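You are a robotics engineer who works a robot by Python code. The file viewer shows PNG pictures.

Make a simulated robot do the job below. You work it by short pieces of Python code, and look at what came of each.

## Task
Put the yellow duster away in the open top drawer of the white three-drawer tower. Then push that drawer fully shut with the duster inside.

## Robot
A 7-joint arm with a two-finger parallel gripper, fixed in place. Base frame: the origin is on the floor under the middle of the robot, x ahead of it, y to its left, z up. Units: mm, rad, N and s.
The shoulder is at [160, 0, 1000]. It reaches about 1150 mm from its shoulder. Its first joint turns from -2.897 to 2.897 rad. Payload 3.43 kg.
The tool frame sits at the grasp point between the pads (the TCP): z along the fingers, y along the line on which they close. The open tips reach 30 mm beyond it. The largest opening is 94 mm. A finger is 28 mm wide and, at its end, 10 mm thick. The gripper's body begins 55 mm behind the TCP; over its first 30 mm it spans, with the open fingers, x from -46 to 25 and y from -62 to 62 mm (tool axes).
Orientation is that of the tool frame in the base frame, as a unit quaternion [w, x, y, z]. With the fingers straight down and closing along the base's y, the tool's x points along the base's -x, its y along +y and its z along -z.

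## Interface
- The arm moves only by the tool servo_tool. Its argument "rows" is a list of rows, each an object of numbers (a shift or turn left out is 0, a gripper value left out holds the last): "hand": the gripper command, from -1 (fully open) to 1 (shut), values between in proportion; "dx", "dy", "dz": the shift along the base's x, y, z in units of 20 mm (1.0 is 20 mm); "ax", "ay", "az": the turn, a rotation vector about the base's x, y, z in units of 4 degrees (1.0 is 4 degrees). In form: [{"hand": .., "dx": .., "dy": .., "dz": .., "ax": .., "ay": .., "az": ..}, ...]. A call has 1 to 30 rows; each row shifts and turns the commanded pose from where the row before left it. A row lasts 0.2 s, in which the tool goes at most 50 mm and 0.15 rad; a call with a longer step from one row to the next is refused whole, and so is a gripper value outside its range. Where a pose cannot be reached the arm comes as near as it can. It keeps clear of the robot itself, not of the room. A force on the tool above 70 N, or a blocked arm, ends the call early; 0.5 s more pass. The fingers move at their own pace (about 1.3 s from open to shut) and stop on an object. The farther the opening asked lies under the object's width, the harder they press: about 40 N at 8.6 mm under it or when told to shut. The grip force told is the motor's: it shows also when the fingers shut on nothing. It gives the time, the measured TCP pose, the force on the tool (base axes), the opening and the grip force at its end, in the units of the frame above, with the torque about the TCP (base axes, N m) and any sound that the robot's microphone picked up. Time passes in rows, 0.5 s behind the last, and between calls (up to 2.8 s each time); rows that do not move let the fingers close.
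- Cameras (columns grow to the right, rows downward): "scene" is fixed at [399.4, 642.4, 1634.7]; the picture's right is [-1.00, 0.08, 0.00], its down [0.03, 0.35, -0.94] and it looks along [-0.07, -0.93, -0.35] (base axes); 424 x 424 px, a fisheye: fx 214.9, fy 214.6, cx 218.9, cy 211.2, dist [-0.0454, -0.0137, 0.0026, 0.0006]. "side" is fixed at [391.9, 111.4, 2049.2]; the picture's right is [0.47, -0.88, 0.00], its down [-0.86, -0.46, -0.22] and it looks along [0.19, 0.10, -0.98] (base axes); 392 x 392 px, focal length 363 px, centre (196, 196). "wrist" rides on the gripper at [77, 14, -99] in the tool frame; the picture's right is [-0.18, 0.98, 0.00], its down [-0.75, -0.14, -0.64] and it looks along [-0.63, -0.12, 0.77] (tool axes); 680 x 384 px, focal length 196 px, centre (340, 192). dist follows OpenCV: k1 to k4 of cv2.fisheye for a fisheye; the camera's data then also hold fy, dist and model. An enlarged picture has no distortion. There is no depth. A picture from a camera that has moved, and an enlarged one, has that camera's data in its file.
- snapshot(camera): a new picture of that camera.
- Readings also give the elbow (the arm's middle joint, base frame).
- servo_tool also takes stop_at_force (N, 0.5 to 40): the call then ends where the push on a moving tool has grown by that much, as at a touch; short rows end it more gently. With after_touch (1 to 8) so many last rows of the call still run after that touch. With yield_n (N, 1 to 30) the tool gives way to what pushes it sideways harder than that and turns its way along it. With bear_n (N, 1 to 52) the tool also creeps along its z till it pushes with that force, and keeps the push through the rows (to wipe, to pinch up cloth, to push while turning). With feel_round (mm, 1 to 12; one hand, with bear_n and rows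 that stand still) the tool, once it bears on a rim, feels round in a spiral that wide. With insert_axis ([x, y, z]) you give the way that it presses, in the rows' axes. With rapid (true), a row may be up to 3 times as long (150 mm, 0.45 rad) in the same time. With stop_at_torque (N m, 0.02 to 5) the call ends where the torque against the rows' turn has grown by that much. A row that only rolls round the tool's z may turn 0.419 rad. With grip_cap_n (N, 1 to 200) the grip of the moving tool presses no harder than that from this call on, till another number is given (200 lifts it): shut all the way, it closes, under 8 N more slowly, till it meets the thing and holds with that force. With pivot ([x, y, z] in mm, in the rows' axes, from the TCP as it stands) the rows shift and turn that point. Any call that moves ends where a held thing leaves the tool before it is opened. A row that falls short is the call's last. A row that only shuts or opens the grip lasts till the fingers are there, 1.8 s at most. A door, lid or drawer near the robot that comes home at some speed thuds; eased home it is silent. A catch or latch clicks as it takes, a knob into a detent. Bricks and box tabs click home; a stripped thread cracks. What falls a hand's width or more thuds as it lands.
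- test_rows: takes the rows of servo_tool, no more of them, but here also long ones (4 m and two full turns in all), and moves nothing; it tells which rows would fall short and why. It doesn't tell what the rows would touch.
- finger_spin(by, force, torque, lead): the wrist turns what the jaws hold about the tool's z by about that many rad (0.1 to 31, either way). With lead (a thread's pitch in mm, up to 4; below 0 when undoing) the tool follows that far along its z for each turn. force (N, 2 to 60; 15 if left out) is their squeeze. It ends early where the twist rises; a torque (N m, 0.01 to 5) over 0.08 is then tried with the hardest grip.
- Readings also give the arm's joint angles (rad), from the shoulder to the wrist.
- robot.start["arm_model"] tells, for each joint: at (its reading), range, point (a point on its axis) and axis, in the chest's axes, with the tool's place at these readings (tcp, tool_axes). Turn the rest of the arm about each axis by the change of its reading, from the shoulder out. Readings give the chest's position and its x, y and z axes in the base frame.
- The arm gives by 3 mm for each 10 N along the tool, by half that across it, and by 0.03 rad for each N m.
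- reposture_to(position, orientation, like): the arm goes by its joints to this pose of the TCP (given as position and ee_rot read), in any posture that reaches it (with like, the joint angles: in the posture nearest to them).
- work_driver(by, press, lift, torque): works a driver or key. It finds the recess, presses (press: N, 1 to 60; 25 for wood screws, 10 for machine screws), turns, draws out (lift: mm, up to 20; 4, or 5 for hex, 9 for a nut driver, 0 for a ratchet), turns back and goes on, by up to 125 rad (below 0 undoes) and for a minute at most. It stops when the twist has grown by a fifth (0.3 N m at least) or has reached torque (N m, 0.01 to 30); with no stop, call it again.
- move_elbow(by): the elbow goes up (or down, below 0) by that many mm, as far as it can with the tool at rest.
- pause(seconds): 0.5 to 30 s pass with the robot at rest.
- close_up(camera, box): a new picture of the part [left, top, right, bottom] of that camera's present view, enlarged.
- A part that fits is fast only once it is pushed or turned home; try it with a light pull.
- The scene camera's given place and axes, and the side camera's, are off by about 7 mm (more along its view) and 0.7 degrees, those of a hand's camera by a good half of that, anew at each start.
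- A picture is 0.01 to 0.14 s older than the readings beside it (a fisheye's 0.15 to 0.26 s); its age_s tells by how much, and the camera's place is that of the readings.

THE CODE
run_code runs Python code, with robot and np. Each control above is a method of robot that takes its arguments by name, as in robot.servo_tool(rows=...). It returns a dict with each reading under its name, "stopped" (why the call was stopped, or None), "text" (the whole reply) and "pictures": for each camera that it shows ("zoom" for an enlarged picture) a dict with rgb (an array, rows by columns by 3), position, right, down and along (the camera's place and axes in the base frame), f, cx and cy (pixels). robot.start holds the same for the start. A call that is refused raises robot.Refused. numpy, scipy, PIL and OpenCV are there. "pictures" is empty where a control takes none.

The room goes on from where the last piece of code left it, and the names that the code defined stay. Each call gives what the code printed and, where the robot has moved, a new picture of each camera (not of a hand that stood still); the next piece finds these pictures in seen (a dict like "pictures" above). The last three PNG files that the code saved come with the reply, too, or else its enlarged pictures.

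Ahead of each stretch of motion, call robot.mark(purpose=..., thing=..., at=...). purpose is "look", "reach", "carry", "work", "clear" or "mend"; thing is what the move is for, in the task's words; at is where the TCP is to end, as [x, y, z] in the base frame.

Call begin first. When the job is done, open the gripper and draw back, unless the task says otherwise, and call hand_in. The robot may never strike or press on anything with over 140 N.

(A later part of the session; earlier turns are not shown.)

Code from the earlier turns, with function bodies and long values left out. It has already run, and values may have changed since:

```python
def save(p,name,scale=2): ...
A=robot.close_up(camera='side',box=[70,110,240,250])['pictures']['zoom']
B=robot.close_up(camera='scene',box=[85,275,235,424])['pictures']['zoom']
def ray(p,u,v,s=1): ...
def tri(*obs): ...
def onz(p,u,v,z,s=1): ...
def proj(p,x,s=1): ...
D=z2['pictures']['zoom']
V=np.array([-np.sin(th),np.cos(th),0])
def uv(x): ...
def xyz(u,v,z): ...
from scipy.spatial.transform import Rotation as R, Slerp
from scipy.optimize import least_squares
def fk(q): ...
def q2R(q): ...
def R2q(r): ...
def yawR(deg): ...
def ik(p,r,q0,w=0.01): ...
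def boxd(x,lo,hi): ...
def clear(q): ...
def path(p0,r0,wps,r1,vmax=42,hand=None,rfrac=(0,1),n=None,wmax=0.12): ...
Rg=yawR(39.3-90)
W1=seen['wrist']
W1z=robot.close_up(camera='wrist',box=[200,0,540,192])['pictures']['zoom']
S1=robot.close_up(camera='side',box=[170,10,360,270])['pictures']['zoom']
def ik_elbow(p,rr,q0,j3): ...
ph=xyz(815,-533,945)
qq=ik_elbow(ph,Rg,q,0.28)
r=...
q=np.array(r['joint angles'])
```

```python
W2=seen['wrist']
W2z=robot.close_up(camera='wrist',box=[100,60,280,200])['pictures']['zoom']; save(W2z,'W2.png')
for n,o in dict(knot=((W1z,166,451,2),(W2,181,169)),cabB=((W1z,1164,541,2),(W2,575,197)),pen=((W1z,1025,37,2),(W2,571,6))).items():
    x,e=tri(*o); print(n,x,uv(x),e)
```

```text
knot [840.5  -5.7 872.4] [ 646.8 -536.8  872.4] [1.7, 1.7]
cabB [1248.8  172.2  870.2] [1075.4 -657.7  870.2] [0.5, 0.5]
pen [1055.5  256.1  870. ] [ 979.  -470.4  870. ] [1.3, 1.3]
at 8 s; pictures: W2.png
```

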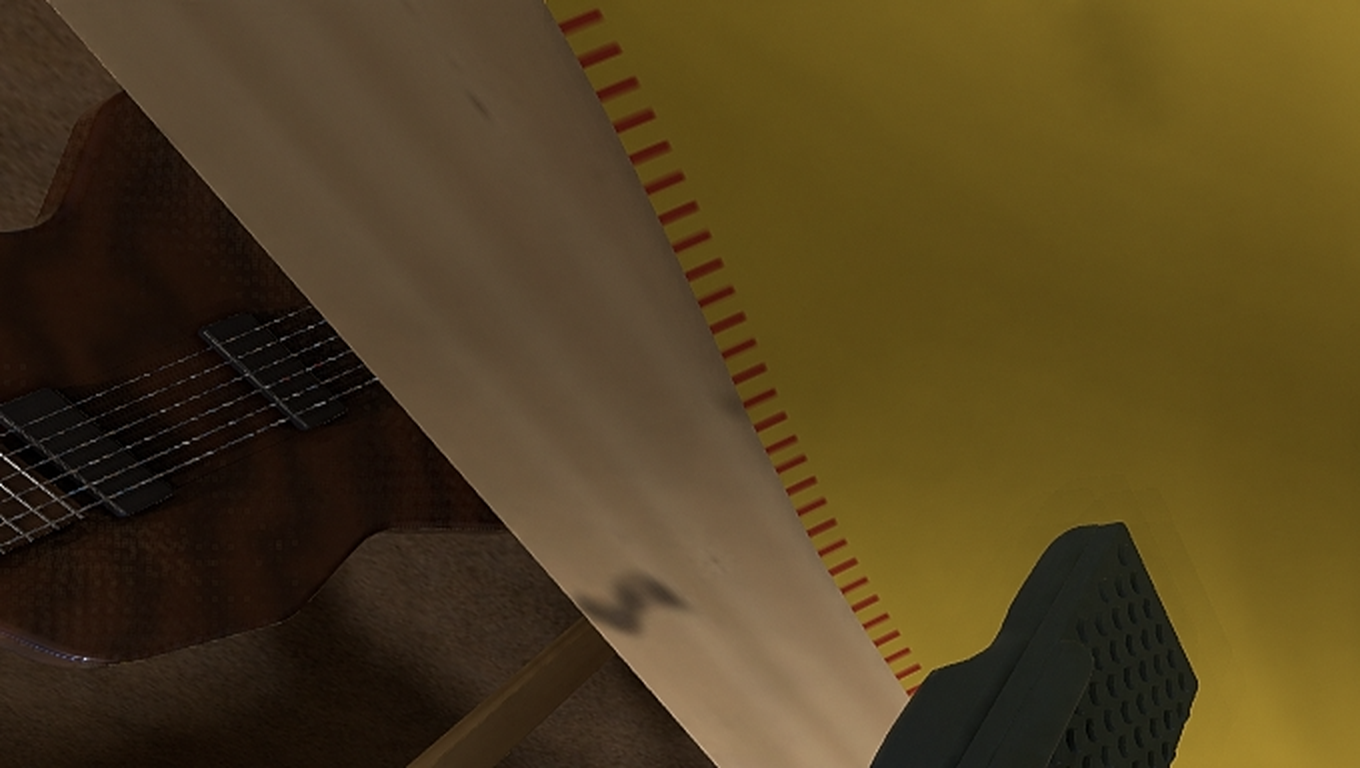

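```python
rows=[dict(dz=-0.25,hand=-1.0)]*7+[dict(dz=-0.15,hand=-1.0)]*10
r=robot.servo_tool(rows=rows,stop_at_force=4)
print(r['text']); q=np.array(r['joint angles']); print(uv(np.array(r['position'])),clear(q))
```

```text
clock: 11.0
position: [968.6, 105.5, 900.6]
ee_rot: [0.001, 0.429, 0.903, 0.0]
wrist_force: [0.3, -0.5, 1.0]
ft_torque: [0.0, 0.01, 0.01]
finger_gap: 94.0
grasp_force: 0.1
joint angles: [0.026, 0.888, 0.29, 1.216, -0.257, 1.07, 1.171]
elbow: [572.3, 0.1, 1282.7]
joints allow a turn about the tool's z of: [2.443, -4.538]
chest position: [160.6, -0.4, 998.9]
chest axes: [[1.0, 0.0, -0.0008], [0.0, 1.0, 0.0], [0.0008, 0.0, 1.0]]
stopped in row 13: the force on the tool changed by as much as was asked; the commanded pose now lies on the row's line, as far along as the tool got
[ 816.4 -531.9  900.6] [(148, 306), (142, 221), (164, 201), (269, 253)]
at 11 s; pictures: scene, wrist, side
```

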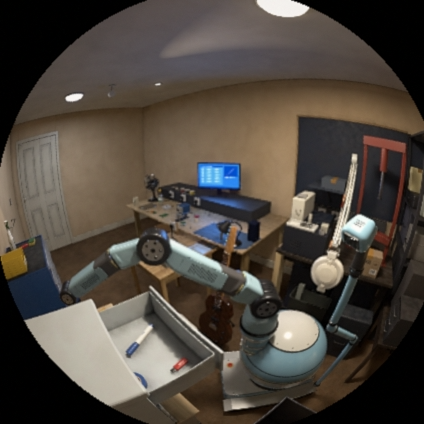

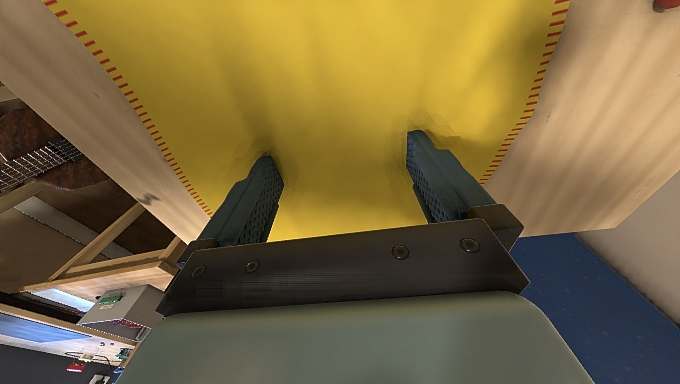

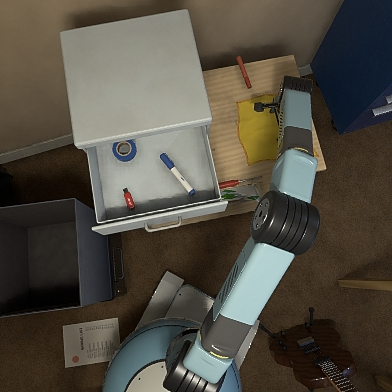

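```python
rows=[dict(hand=-1.0)]*2+[dict(hand=float(h)) for h in np.linspace(-0.75,1,8)]+[dict(hand=1.0)]*2
r=robot.servo_tool(rows=rows,bear_n=6)
print(r['text'])
```

```text
clock: 21.0
position: [968.9, 105.7, 900.8]
ee_rot: [-0.001, 0.427, 0.904, 0.001]
wrist_force: [0.6, 1.8, 5.7]
mean force: [0.26, -0.24, 6.06]
ft_torque: [0.05, -0.06, -0.04]
finger_gap: 3.1
grasp_force: 40.1
joint angles: [0.026, 0.89, 0.288, 1.213, -0.251, 1.072, 1.162]
elbow: [572.3, 0.1, 1282.7]
joints allow a turn about the tool's z of: [2.443, -4.538]
chest position: [160.4, -0.4, 998.9]
chest axes: [[1.0, 0.0, -0.0006], [0.0, 1.0, 0.0], [0.0006, 0.0, 1.0]]
at 21 s; pictures: scene, wrist, side
```

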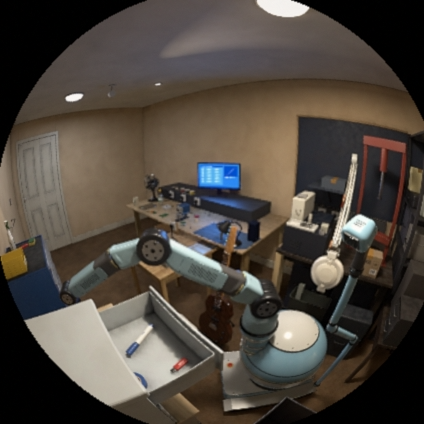

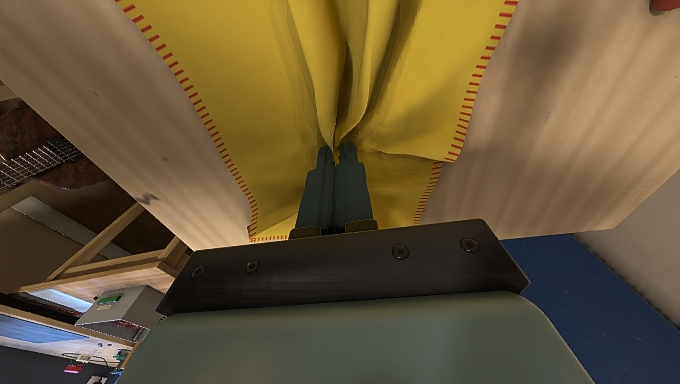

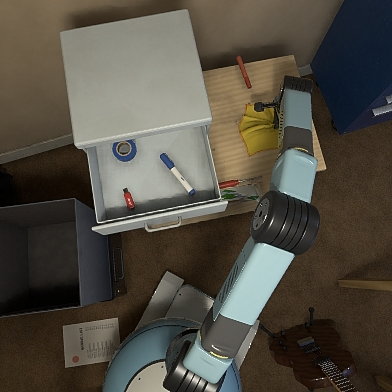

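```python
q=np.array(r['joint angles'])
rows,Q,Rs=path(r['position'],q2R(r['ee_rot']),[xyz(808,-531,1040),xyz(725,-495,1280),xyz(652,-380,1418),xyz(638,-240,1436),xyz(638,-107,1430)],Rg,hand=1,vmax=38)
for x,rr in list(zip(Q,Rs)):
    q=ik(x,rr,q); print(uv(x),q.round(2),clear(q))
print(len(rows)); print(robot.test_rows(rows=rows)['text'])
```

```text
[ 816.7 -531.9  900.8] [ 0.02  0.89  0.29  1.21 -0.25  1.07  1.16] [(146, 304), (141, 220), (164, 201), (270, 254)]
[ 816.6 -531.9  905.5] [ 0.02  0.89  0.29  1.21 -0.25  1.08  1.16] [(147, 305), (141, 221), (165, 201), (270, 254)]
[ 816.3 -531.9  919.8] [ 0.03  0.88  0.29  1.2  -0.25  1.1   1.16] [(150, 308), (144, 223), (166, 201), (270, 254)]
[ 815.7 -531.9  943.5] [ 0.03  0.86  0.3   1.18 -0.24  1.14  1.16] [(157, 314), (149, 226), (169, 200), (270, 254)]
[ 814.3 -531.7  976.7] [ 0.03  0.83  0.3   1.16 -0.23  1.19  1.15] [(165, 322), (157, 233), (175, 201), (270, 254)]
[ 811.3 -531.4 1014.5] [ 0.03  0.8   0.31  1.13 -0.23  1.25  1.14] [(175, 331), (167, 243), (184, 204), (268, 254)]
[ 806.  -530.7 1052.1] [ 0.04  0.76  0.31  1.1  -0.22  1.31  1.13] [(185, 342), (179, 255), (194, 212), (266, 253)]
[ 798.2 -529.5 1089.2] [ 0.04  0.73  0.32  1.08 -0.21  1.36  1.13] [(197, 353), (192, 269), (206, 223), (265, 252)]
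[ 788.1 -527.3 1125.7] [ 0.05  0.7   0.32  1.06 -0.2   1.42  1.12] [(210, 366), (206, 285), (219, 236), (267, 252)]
[ 776.1 -523.7 1161.5] [ 0.05  0.66  0.32  1.04 -0.2   1.47  1.11] [(223, 380), (221, 302), (233, 252), (272, 255)]
[ 762.6 -518.3 1196.6] [ 0.06  0.62  0.33  1.02 -0.19  1.52  1.1 ] [(237, 395), (237, 321), (249, 270), (281, 262)]
[ 748.  -510.8 1230.8] [ 0.07  0.59  0.33  1.01 -0.18  1.57  1.1 ] [(251, 410), (254, 340), (265, 288), (292, 270)]
[ 732.6 -500.8 1264.1] [ 0.07  0.55  0.34  1.   -0.17  1.62  1.09] [(265, 426), (271, 360), (281, 307), (305, 281)]
[ 717.  -488.2 1296.3] [ 0.08  0.51  0.34  0.99 -0.16  1.67  1.09] [(278, 442), (288, 380), (298, 327), (318, 292)]
[ 701.4 -472.7 1327.2] [ 0.08  0.46  0.35  0.99 -0.15  1.71  1.1 ] [(290, 458), (306, 399), (315, 347), (332, 306)]
[ 686.2 -453.8 1356.4] [ 0.08  0.42  0.35  0.98 -0.14  1.76  1.1 ] [(301, 473), (323, 419), (331, 366), (346, 319)]
[ 671.9 -430.8 1382.9] [ 0.07  0.38  0.36  0.99 -0.13  1.79  1.12] [(312, 488), (340, 438), (348, 384), (358, 333)]
[ 659.3 -403.1 1405.5] [ 0.06  0.33  0.36  1.   -0.12  1.83  1.14] [(323, 501), (357, 456), (364, 400), (367, 344)]
[ 649.7 -370.4 1421.9] [ 0.04  0.29  0.38  1.03 -0.11  1.84  1.18] [(333, 514), (373, 473), (378, 412), (373, 351)]
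[ 643.5 -334.1 1431.2] [ 0.01  0.24  0.39  1.07 -0.1   1.85  1.23] [(342, 526), (386, 486), (389, 418), (374, 353)]
[ 640.1 -296.6 1435.3] [-0.02  0.21  0.41  1.11 -0.08  1.84  1.28] [(349, 535), (396, 496), (396, 421), (374, 354)]
[ 638.4 -258.7 1436.2] [-0.05  0.18  0.43  1.15 -0.07  1.84  1.34] [(355, 543), (403, 503), (400, 422), (374, 355)]
[ 637.7 -220.7 1435.5] [-0.09  0.15  0.45  1.18 -0.07  1.83  1.4 ] [(360, 549), (408, 508), (402, 422), (374, 355)]
[ 637.5 -182.8 1434.1] [-0.13  0.13  0.48  1.2  -0.06  1.82  1.47] [(363, 552), (411, 512), (403, 421), (372, 353)]
[ 637.6 -149.6 1432.4] [-0.17  0.12  0.5   1.22 -0.06  1.81  1.54] [(364, 554), (412, 513), (403, 419), (370, 352)]
[ 637.8 -125.9 1431.1] [-0.2   0.12  0.52  1.23 -0.06  1.81  1.58] [(365, 555), (413, 513), (402, 418), (369, 350)]
[ 638.  -111.7 1430.3] [-0.22  0.12  0.53  1.23 -0.06  1.81  1.61] [(365, 555), (412, 513), (402, 417), (368, 349)]
[ 638. -107. 1430.] [-0.22  0.12  0.53  1.23 -0.06  1.81  1.62] [(365, 555), (412, 513), (402, 417), (368, 349)]
27
every row is in reach
at 21 s; pictures: scene, wrist, side
```

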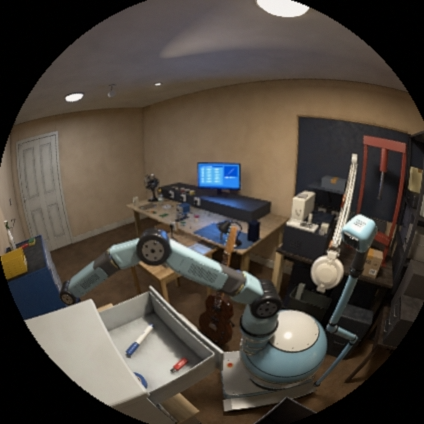

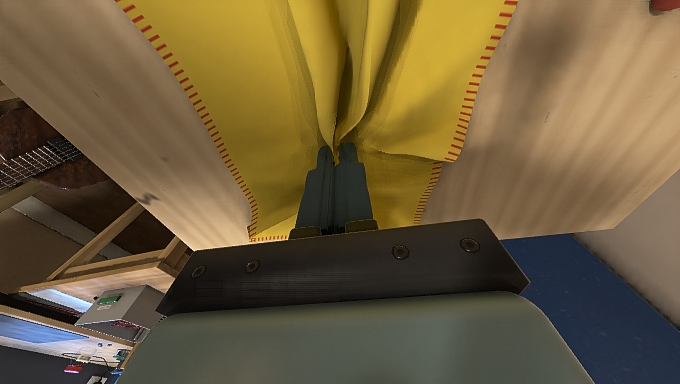

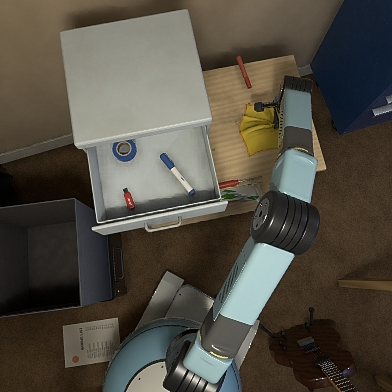

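```python
robot.mark(purpose='carry',thing='yellow duster',at=[float(a) for a in xyz(638,-107,1160)])
r=robot.servo_tool(rows=rows)
print(r['text']); q=np.array(r['joint angles']); print(uv(np.array(r['position'])),clear(q))
B2=robot.close_up(camera='scene',box=[60,210,240,410])['pictures']['zoom']; save(B2,'B2.png')
A2=robot.close_up(camera='side',box=[60,70,260,260])['pictures']['zoom']; save(A2,'A2.png')
```

```text
clock: 26.9
position: [562.0, 318.2, 1425.8]
ee_rot: [0.001, 0.431, 0.902, -0.001]
wrist_force: [0.0, 0.4, -0.1]
ft_torque: [0.0, 0.0, 0.01]
finger_gap: 3.1
grasp_force: 39.9
joint angles: [-0.262, 0.112, 0.476, 1.244, -0.054, 1.799, 1.613]
elbow: [242.9, 44.9, 1489.9]
joints allow a turn about the tool's z of: [1.396, -4.712]
chest position: [160.3, -0.4, 998.9]
chest axes: [[1.0, 0.0, -0.0005], [0.0, 1.0, 0.0], [0.0005, 0.0, 1.0]]
[ 636.4 -109.7 1425.8] [(366, 556), (413, 513), (401, 415), (365, 347)]
at 27 s; pictures: scene, wrist, side, B2.png, A2.png
```

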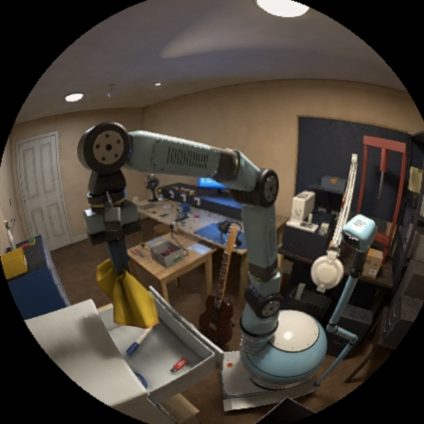

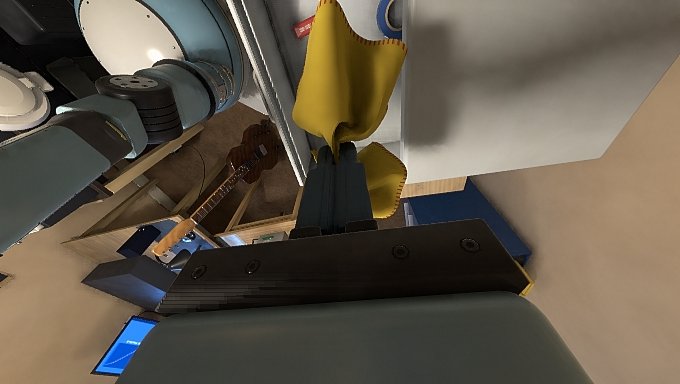

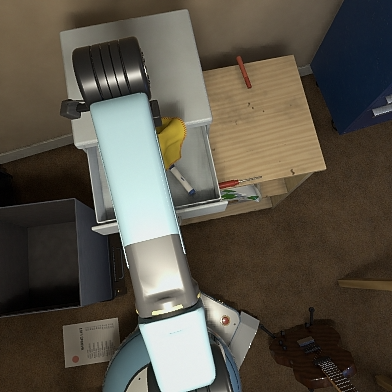

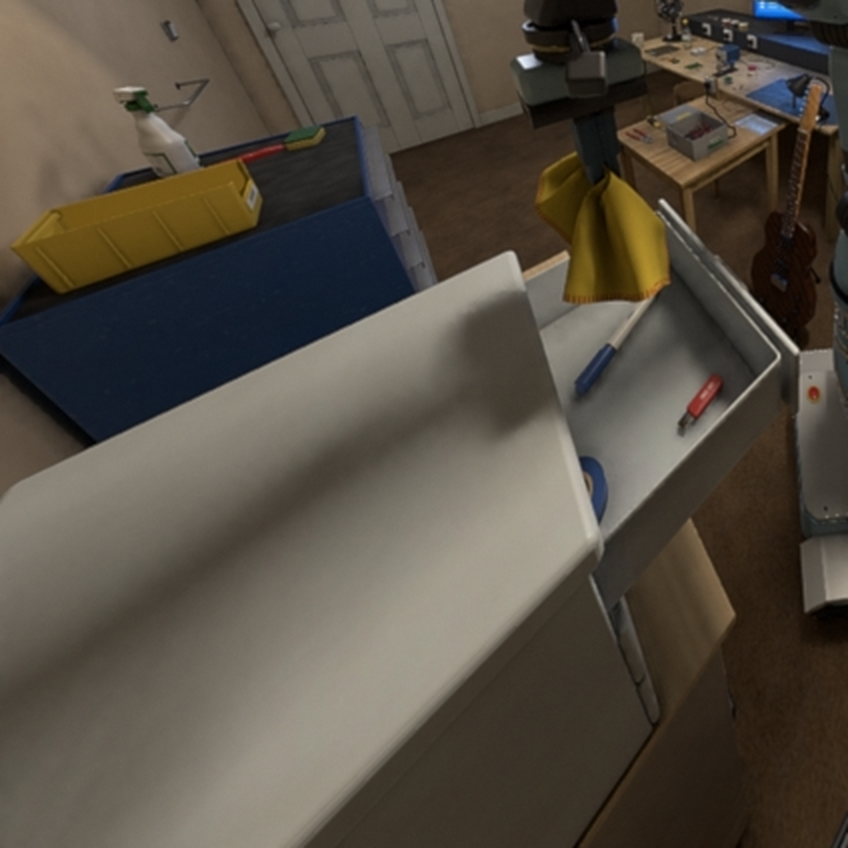

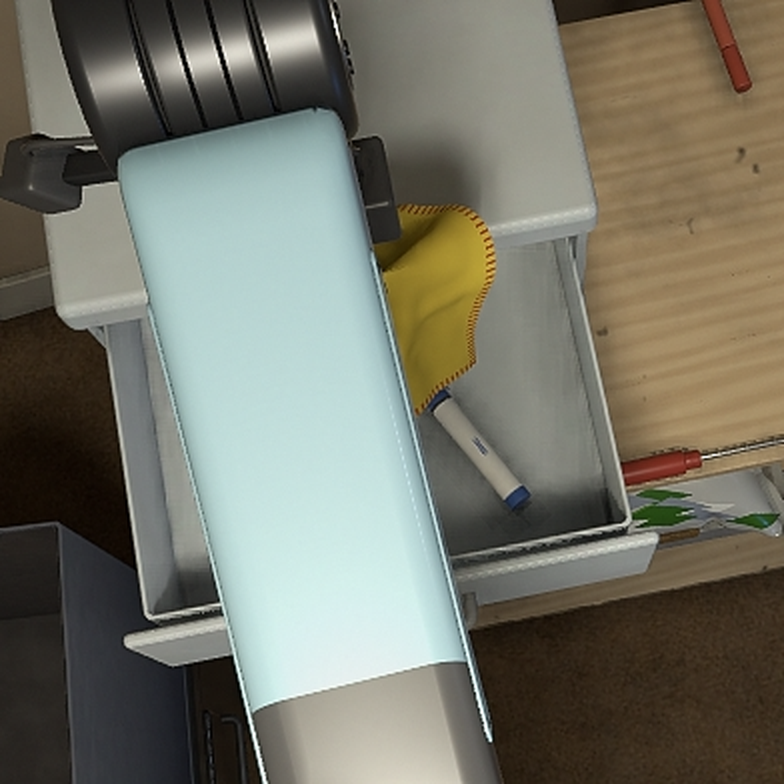

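```python
W3=seen['wrist']
W3z=robot.close_up(camera='wrist',box=[200,0,480,240])['pictures']['zoom']; save(W3z,'W3.png')
B3=robot.close_up(camera='scene',box=[85,240,185,340])['pictures']['zoom']; save(B3,'B3.png')
for n,o in dict(c1=((W3,328,-2),(B2,668,283,2)),c2=((W3,406,43),(B2,565,302,2)),far=((W3,406,175),(A2,480,220,2),(B2,536,200,2)),
   topR=((W3,405,183),(A,652,112,2),(B,516,248,2))).items():
    x,e=tri(*o); print(n,x,uv(x),e)
print('TCP in scene',proj(B2,r['position'],2),proj(B2,np.array(r['position'])-[0,0,30],2))
for n,(u,v,z) in dict(towerFR=(404,183,1228),towerF=(403,10,1228),towerBR=(600,158,1228),fr=(302,185,1196),f2=(229,2,1196)).items():
    print(n,uv(onz(W3,u,v,z)))
```

```text
c1 [ 499.6  395.  1325. ] [ 636.8  -10.8 1325. ] [10.0, 10.0]
c2 [ 574.3  404.9 1328.9] [ 700.9  -50.4 1328.9] [0.8, 0.8]
far [ 661.1  293.5 1334.2] [ 697.5 -191.6 1334.2] [13.4, 6.5, 9.2]
topR [ 738.1  251.6 1229.1] [ 730.5 -272.8 1229.1] [3.1, 4.1, 4.8]
TCP in scene [599.3 147.1] [604.6 172.3]
towerFR [ 728. -277. 1228.]
towerF [ 723.2  -29.9 1228. ]
towerBR [1058.1 -285.2 1228. ]
fr [ 523. -268. 1196.]
f2 [ 524.2   17.6 1196. ]
at 28 s; pictures: W3.png, B3.png
```

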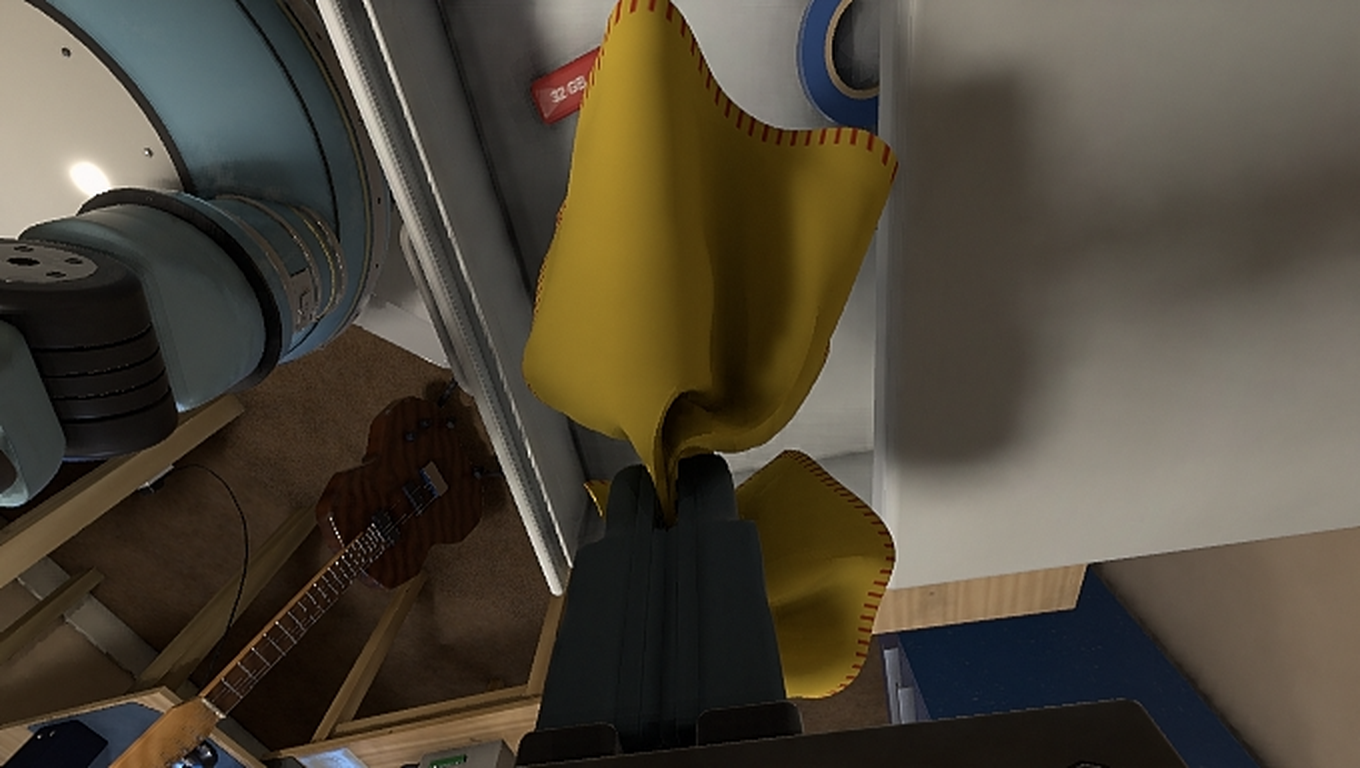

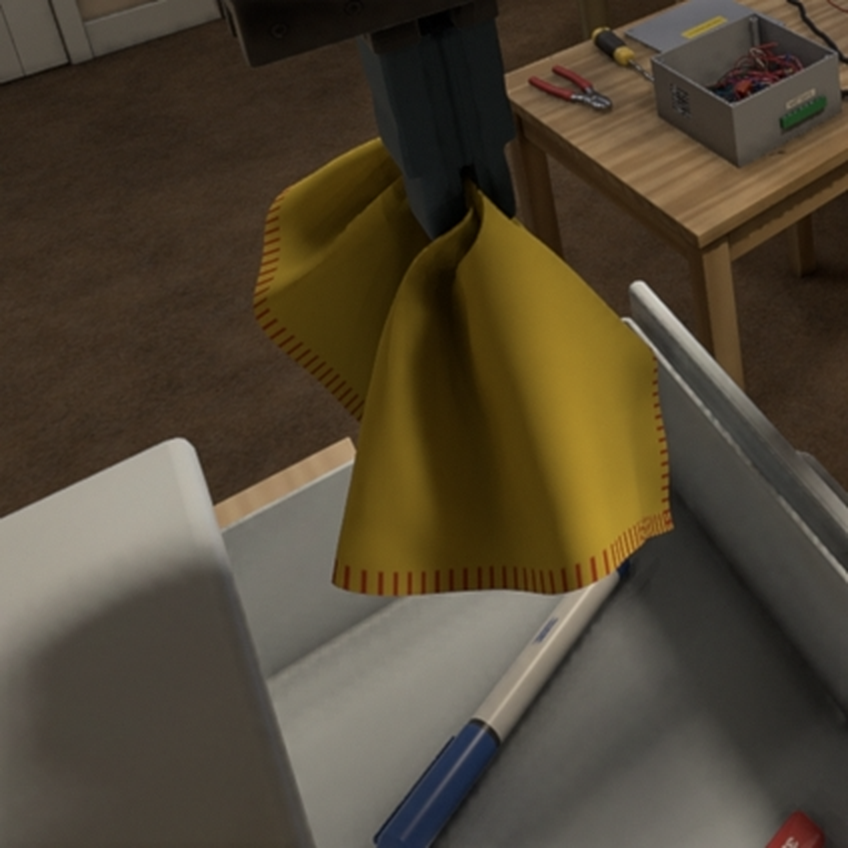

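```python
rows,Q,Rs=path(r['position'],q2R(r['ee_rot']),[xyz(626,-105,1350),xyz(626,-104,1260),xyz(630,-104,1163)],Rg,hand=1,vmax=22)
print(len(rows))
robot.mark(purpose='carry',thing='yellow duster',at=[float(a) for a in xyz(630,-104,1163)])
r=robot.servo_tool(rows=rows)
print(r['text']); q=np.array(r['joint angles']); print(uv(np.array(r['position'])),clear(q))
B4=robot.close_up(camera='scene',box=[90,270,230,410])['pictures']['zoom']; save(B4,'B4.png')
A4=robot.close_up(camera='side',box=[70,100,240,250])['pictures']['zoom']; save(A4,'A4.png')
```

```text
16
clock: 31.1
position: [550.7, 320.9, 1163.1]
ee_rot: [-0.001, 0.427, 0.904, -0.002]
wrist_force: [-0.3, -0.1, -0.2]
ft_torque: [-0.01, 0.0, 0.02]
finger_gap: 3.1
grasp_force: 40.1
joint angles: [-0.26, 0.082, 0.456, 1.876, -0.04, 1.196, 1.609]
elbow: [231.2, 38.2, 1492.7]
joints allow a turn about the tool's z of: [1.396, -5.76]
chest position: [160.3, -0.3, 999.0]
chest axes: [[1.0, 0.0, -0.0005], [0.0, 1.0, -0.0001], [0.0005, 0.0001, 1.0]]
[ 629.4 -100.5 1163.1] [(373, 565), (338, 459), (173, 176), (103, 126)]
at 31 s; pictures: scene, wrist, side, B4.png, A4.png
```

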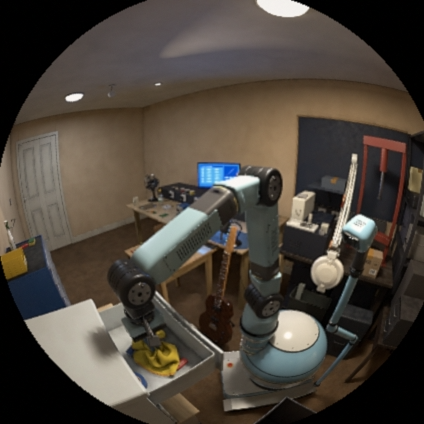

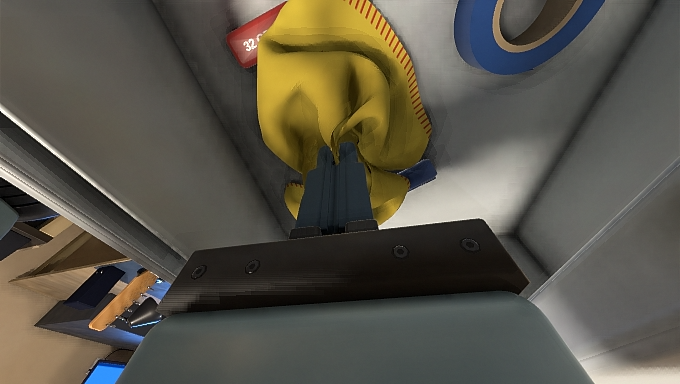

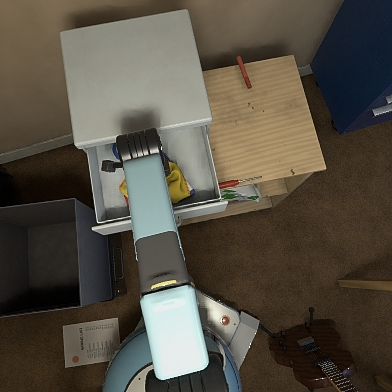

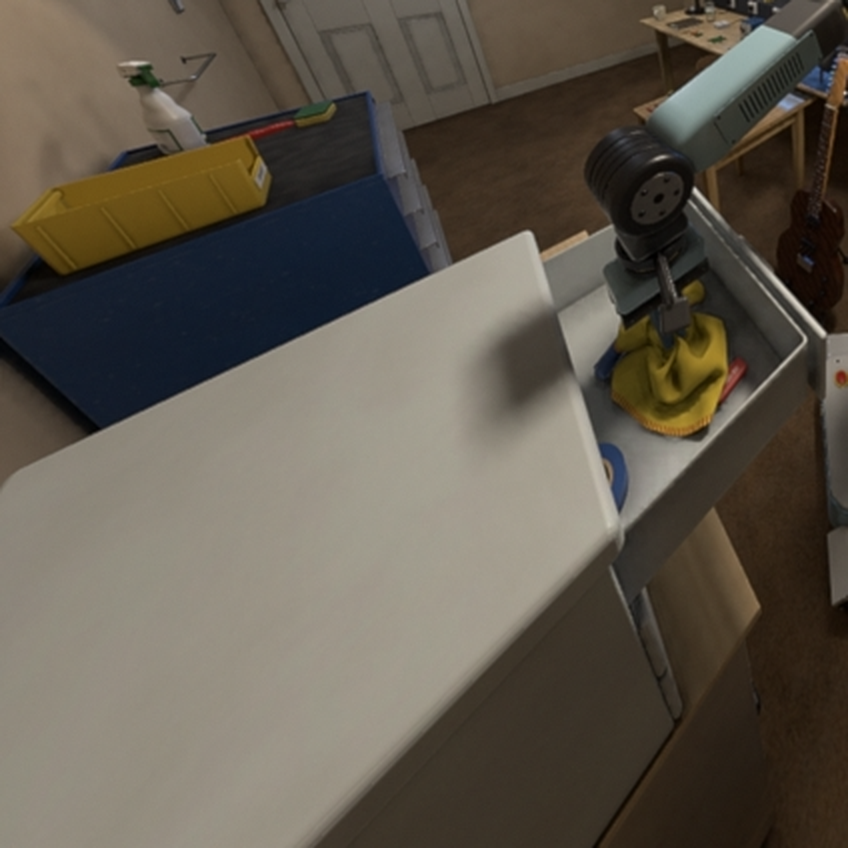

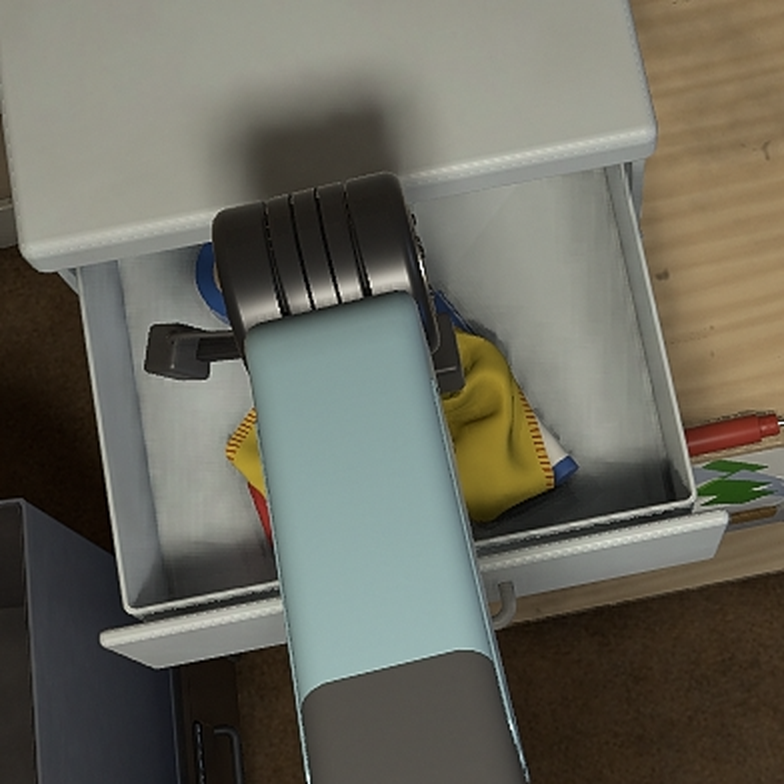

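```python
rows0=[dict(hand=0.4),dict(hand=-0.1),dict(hand=-0.1),dict(hand=-0.1)]
rows1,Q,Rs=path(r['position'],q2R(r['ee_rot']),[xyz(627,-101,1220),xyz(605,-102,1280)],Rg,hand=-0.1,vmax=26)
print(len(rows1))
robot.mark(purpose='clear',thing='yellow duster',at=[float(a) for a in Q[-1]])
r=robot.servo_tool(rows=rows0+rows1)
print(r['text']); q=np.array(r['joint angles']); print(uv(np.array(r['position'])),clear(q))
B5=robot.close_up(camera='scene',box=[90,270,230,410])['pictures']['zoom']; save(B5,'B5.png')
print('gripper side plate',[uv(onz(A2,400,v,z,2)).tolist() for v in (140,240) for z in (1490,1530)])
```

```text
9
clock: 39.9
position: [533.8, 305.9, 1280.6]
ee_rot: [0.004, 0.427, 0.904, 0.001]
wrist_force: [-0.9, 0.7, 0.0]
ft_torque: [-0.02, 0.01, 0.01]
finger_gap: 51.8
grasp_force: 0.1
joint angles: [-0.246, -0.01, 0.436, 1.702, -0.002, 1.445, 1.564]
elbow: [186.3, 25.2, 1501.7]
joints allow a turn about the tool's z of: [1.396, -4.538]
chest position: [160.3, -0.4, 999.0]
chest axes: [[1.0, 0.0, -0.0005], [0.0, 1.0, 0.0], [0.0005, 0.0, 1.0]]
[ 606.8 -101.4 1280.6] [(393, 590), (398, 518), (291, 289), (221, 228)]
gripper side plate [[669.2, -163.6, 1490.0], [648.1, -163.5, 1530.0], [624.1, -155.4, 1490.0], [606.2, -155.9, 1530.0]]
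at 40 s; pictures: scene, wrist, side, B5.png
```

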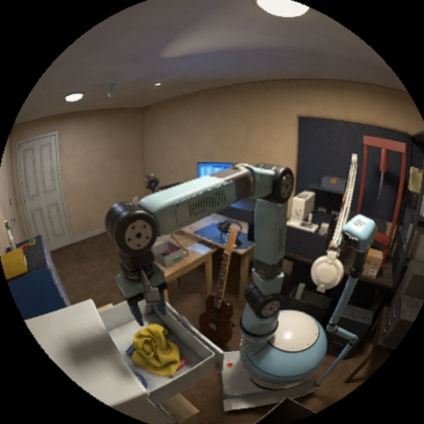

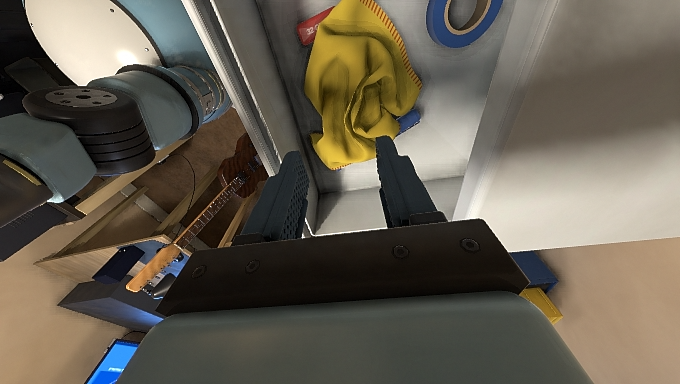

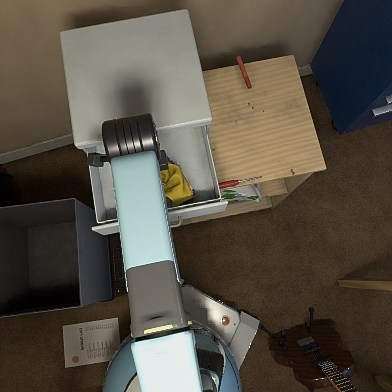

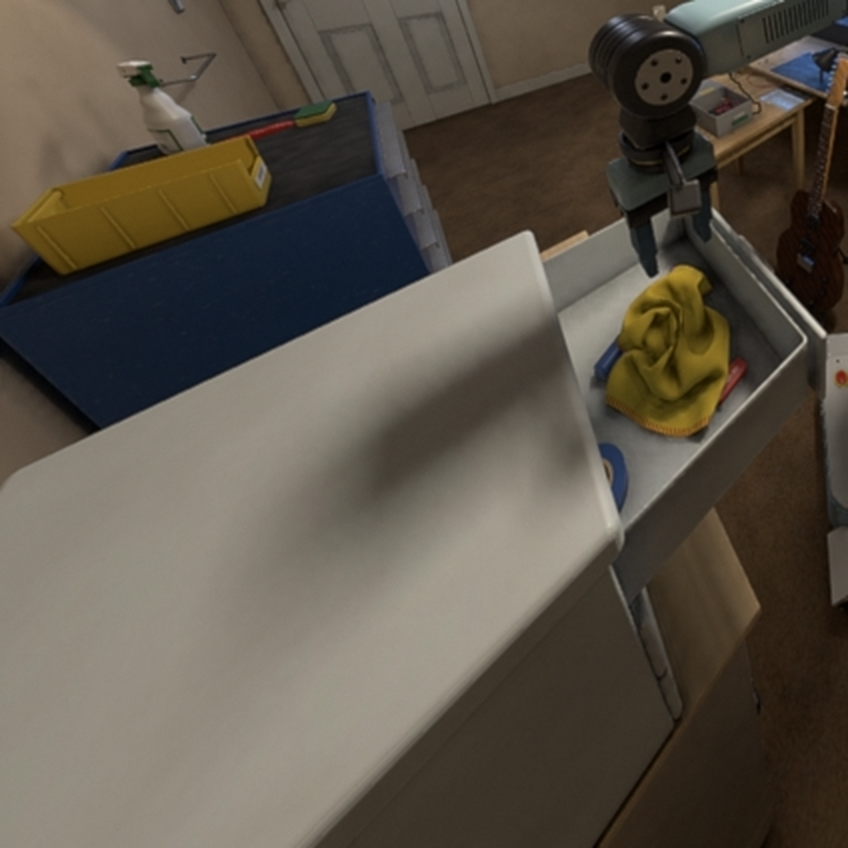

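```python
W5=seen['wrist']
W5z=robot.close_up(camera='wrist',box=[200,0,520,200])['pictures']['zoom']; save(W5z,'W5.png')
B6=robot.close_up(camera='scene',box=[120,305,200,385])['pictures']['zoom']; save(B6,'B6.png')
for n,o in dict(hL=((W3z,409,236,2),(A,356,625,2)),hR=((W3z,466,388,2),(A,507,598,2)),fR=((W3z,558,592,2),(A,725,491,2))).items():
    x,e=tri(*o); print(n,x,uv(x),e)
Rp=R.from_rotvec(-V*np.radians(27))*yawR(39.3)
print(Rp.as_matrix().round(2), uv(Rp.as_matrix()[:,2]))
rows,Q,Rs=path(r['position'],q2R(r['ee_rot']),[xyz(520,-104,1280),xyz(458,-106,1230),xyz(452,-106,1160)],Rp,hand=lambda s:min(0.9,-0.1+1.6*s),vmax=30,rfrac=(0,0.95),wmax=0.14)
qq=q.copy()
for x,rr in list(zip(Q,Rs))+[(xyz(u,-106,1160),Rp) for u in (500,600,700)]:
    qq=ik(x,rr,qq); print(uv(x),uv(x+rr.apply([0,0,30])),qq.round(2),clear(qq))
print(len(rows)); print(robot.test_rows(rows=rows)['text'])
```

```text
hL [ 433.5  271.9 1161.1] [ 507.7  -64.2 1161.1] [3.2, 3.2]
hR [ 481.9  208.3 1158.3] [ 504.8 -144.  1158.3] [5.2, 5.2]
fR [ 578.1  129.1 1204.3] [ 529.1 -266.3 1204.3] [5.0, 5.0]
[[-0.69 -0.63  0.35]
 [-0.56  0.77  0.29]
 [-0.45  0.   -0.89]] [ 0.5  0.  -0.9]
[ 606.8 -101.4 1280.6] [ 607.  -101.6 1250.6] [-0.25 -0.01  0.44  1.71 -0.    1.44  1.57] [(393, 590), (397, 517), (289, 286), (219, 226)]
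[ 604.5 -101.4 1280.9] [ 604.8 -101.7 1250.9] [-0.25 -0.02  0.44  1.71 -0.    1.43  1.55] [(395, 592), (399, 520), (289, 288), (219, 227)]
[ 597.7 -101.7 1281.8] [ 598.3 -102.3 1251.9] [-0.25 -0.04  0.43  1.73 -0.01  1.42  1.5 ] [(399, 597), (405, 528), (290, 293), (220, 233)]
[ 586.2 -102.  1283.3] [ 587.4 -103.1 1253.3] [-0.25 -0.07  0.42  1.76 -0.01  1.4   1.41] [(405, 605), (415, 542), (291, 302), (221, 243)]
[ 570.1 -102.5 1284.7] [ 572.2 -104.2 1254.8] [-0.25 -0.12  0.41  1.8  -0.01  1.38  1.29] [(412, 610), (429, 560), (292, 315), (222, 257)]
[ 551.6 -103.  1285. ] [ 554.9 -105.3 1255.3] [-0.26 -0.18  0.38  1.85 -0.01  1.34  1.15] [(415, 610), (445, 582), (291, 330), (222, 273)]
[ 533.2 -103.6 1283.1] [ 537.6 -106.2 1253.6] [-0.29 -0.23  0.35  1.91 -0.    1.3   1.02] [(417, 610), (461, 603), (290, 344), (220, 289)]
[ 515.3 -104.1 1278.5] [ 521.  -107.  1249.1] [-0.31 -0.28  0.32  1.96  0.    1.25  0.88] [(419, 610), (476, 623), (287, 358), (218, 303)]
[ 498.5 -104.7 1270.9] [ 505.3 -107.7 1241.8] [-0.35 -0.34  0.28  2.02  0.01  1.2   0.75] [(419, 610), (490, 642), (284, 370), (215, 317)]
[ 483.1 -105.2 1260.7] [ 491.2 -108.1 1231.9] [-0.39 -0.38  0.24  2.09  0.01  1.15  0.62] [(419, 610), (503, 660), (281, 381), (211, 328)]
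[ 469.7 -105.6 1247.9] [ 479.  -108.3 1219.5] [-0.43 -0.42  0.2   2.15  0.01  1.09  0.5 ] [(419, 610), (514, 675), (276, 390), (207, 338)]
[ 459.3 -106.  1232.7] [ 469.7 -108.3 1204.6] [-0.48 -0.46  0.16  2.21  0.01  1.02  0.38] [(419, 610), (523, 687), (270, 396), (202, 346)]
[ 453.1 -106.1 1215.3] [ 464.6 -107.9 1187.6] [-0.53 -0.48  0.12  2.27  0.01  0.95  0.26] [(419, 610), (528, 694), (261, 399), (194, 349)]
[ 450.8 -106.2 1197. ] [ 463.3 -107.3 1169.7] [-0.58 -0.49  0.07  2.33  0.01  0.87  0.14] [(419, 610), (529, 697), (250, 398), (185, 350)]
[ 450.8 -106.1 1180.8] [ 464.  -106.5 1153.9] [-0.63 -0.49  0.03  2.37  0.02  0.8   0.03] [(419, 610), (527, 697), (241, 397), (176, 349)]
[ 451.4 -106.1 1169.2] [ 465.  -106.1 1142.5] [-0.66 -0.49  0.    2.4   0.02  0.76 -0.03] [(419, 610), (524, 695), (233, 394), (170, 348)]
[ 451.8 -106.  1162.3] [ 465.5 -106.  1135.6] [-0.66 -0.48  0.    2.42  0.02  0.74 -0.03] [(419, 610), (521, 692), (229, 392), (166, 347)]
[ 452. -106. 1160.] [ 465.6 -106.  1133.3] [-0.66 -0.48  0.    2.42  0.02  0.73 -0.03] [(419, 610), (520, 691), (227, 391), (165, 346)]
[ 500. -106. 1160.] [ 513.6 -106.  1133.3] [-0.66 -0.37  0.01  2.35  0.02  0.69 -0.03] [(419, 610), (482, 645), (193, 345), (126, 299)]
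[ 600. -106. 1160.] [ 613.6 -106.  1133.3] [-0.66 -0.15  0.01  2.18  0.01  0.64 -0.02] [(414, 610), (406, 553), (148, 253), (83, 201)]
[ 700. -106. 1160.] [ 713.6 -106.  1133.3] [-0.67  0.05  0.01  1.97  0.01  0.65 -0.01] [(380, 573), (339, 466), (146, 170), (83, 107)]
17
every row is in reach
at 40 s; pictures: scene, wrist, side, W5.png, B6.png
```

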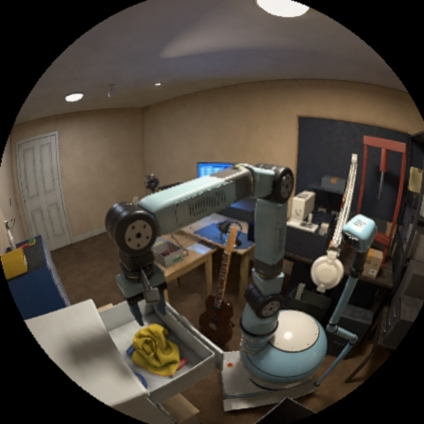

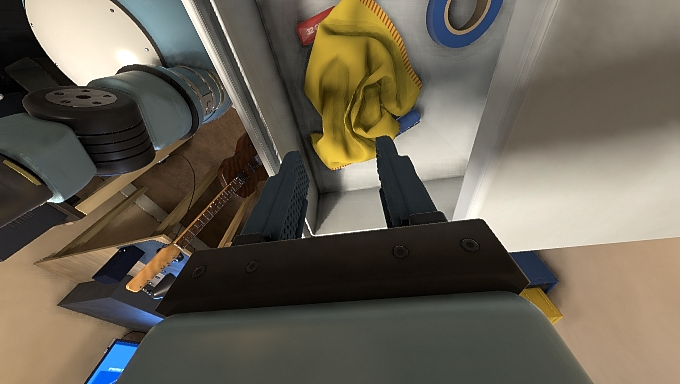

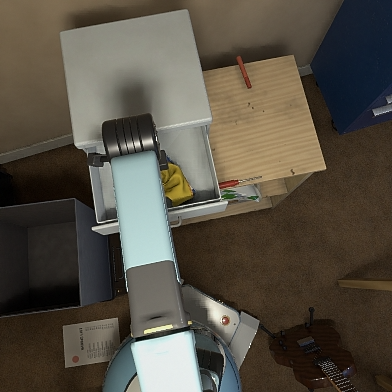

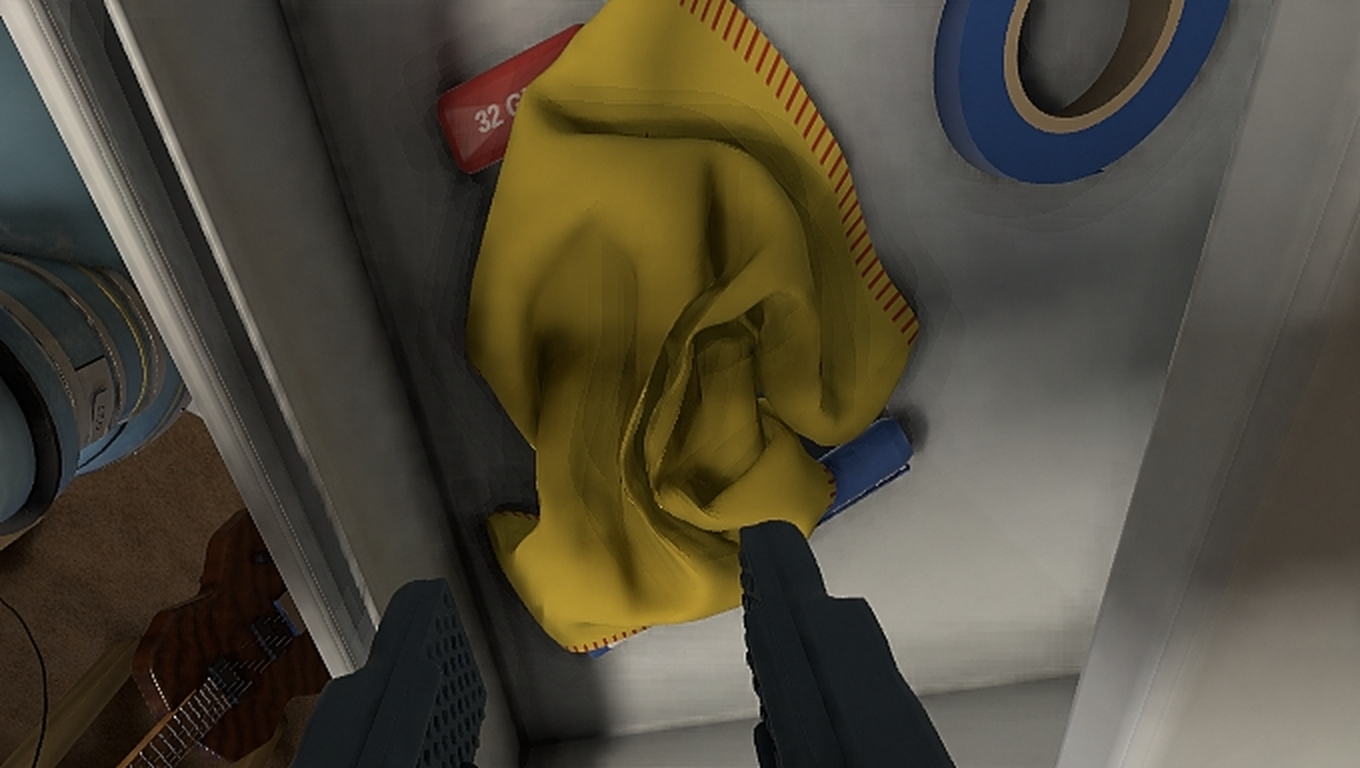

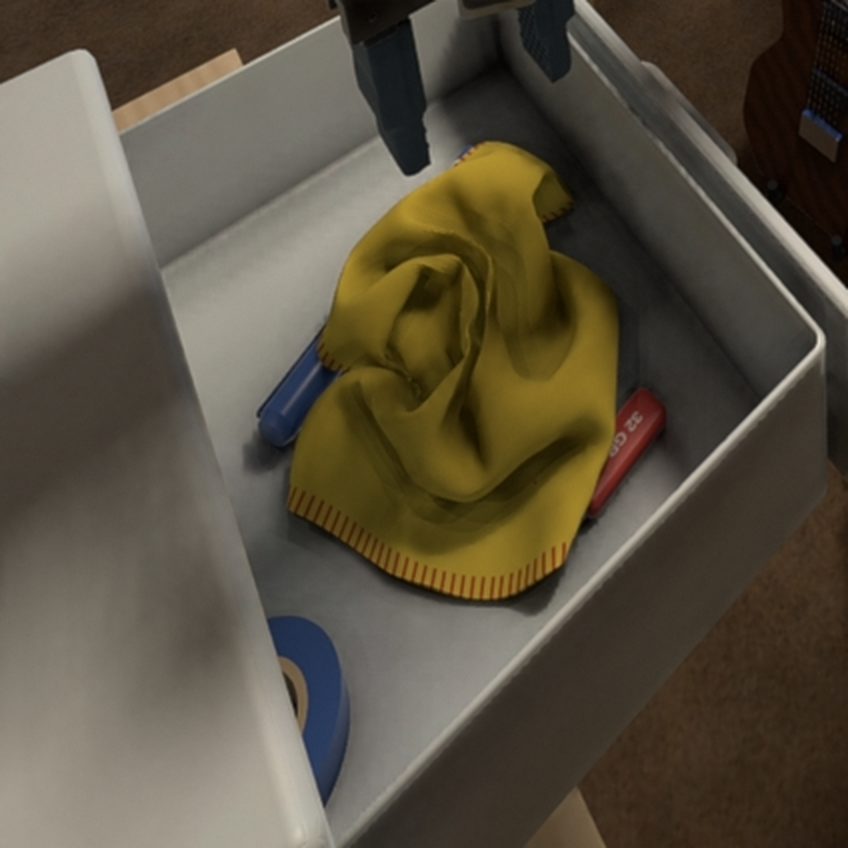

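```python
zs=[]
for o in [((W5z,660,490,2),(B6,455,258,2)),((W5z,690,335,2),(B6,465,365,2)),((W5z,805,205,2),(B6,415,483,2))]:
    x,e=tri(*o); print('ridge',uv(x),e); zs.append(x[2])
if max(zs)<1180:
    rows,Q,Rs=path(r['position'],q2R(r['ee_rot']),[xyz(520,-104,1278),xyz(460,-105,1228),xyz(456,-105,1160)],Rp,hand=lambda s:min(0.9,-0.1+1.6*s),vmax=30,rfrac=(0,0.95),wmax=0.14)
    robot.mark(purpose='reach',thing='top drawer',at=[float(a) for a in Q[-1]])
    r=robot.servo_tool(rows=rows)
    print(r['text']); q=np.array(r['joint angles']); print(uv(np.array(r['position'])),clear(q))
    A7=robot.close_up(camera='side',box=[70,110,240,260])['pictures']['zoom']; save(A7,'A7.png')
    B7=robot.close_up(camera='scene',box=[130,270,250,390])['pictures']['zoom']; save(B7,'B7.png')
```

```text
ridge [ 622.5 -124.  1136.5] [0.4, 0.4]
ridge [ 637.7  -81.2 1130.4] [0.5, 0.5]
ridge [ 671.   -54.7 1130.9] [0.3, 0.3]
clock: 43.8
position: [420.5, 206.1, 1160.1]
ee_rot: [0.218, -0.325, 0.917, 0.077]
wrist_force: [-0.6, 0.4, -1.2]
ft_torque: [0.03, -0.01, 0.03]
finger_gap: 5.3
grasp_force: 0.0
joint angles: [-0.564, -0.473, 0.063, 2.412, 0.079, 0.737, -0.099]
elbow: [1.7, -99.4, 1462.2]
joints allow a turn about the tool's z of: [3.142, -4.363]
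chest position: [160.1, -0.4, 999.0]
chest axes: [[1.0, 0.0, -0.0003], [0.0, 1.0, 0.0], [0.0003, 0.0, 1.0]]
[ 455.9 -106.8 1160.1] [(419, 610), (517, 687), (225, 388), (163, 343)]
at 44 s; pictures: scene, wrist, side, A7.png, B7.png
```

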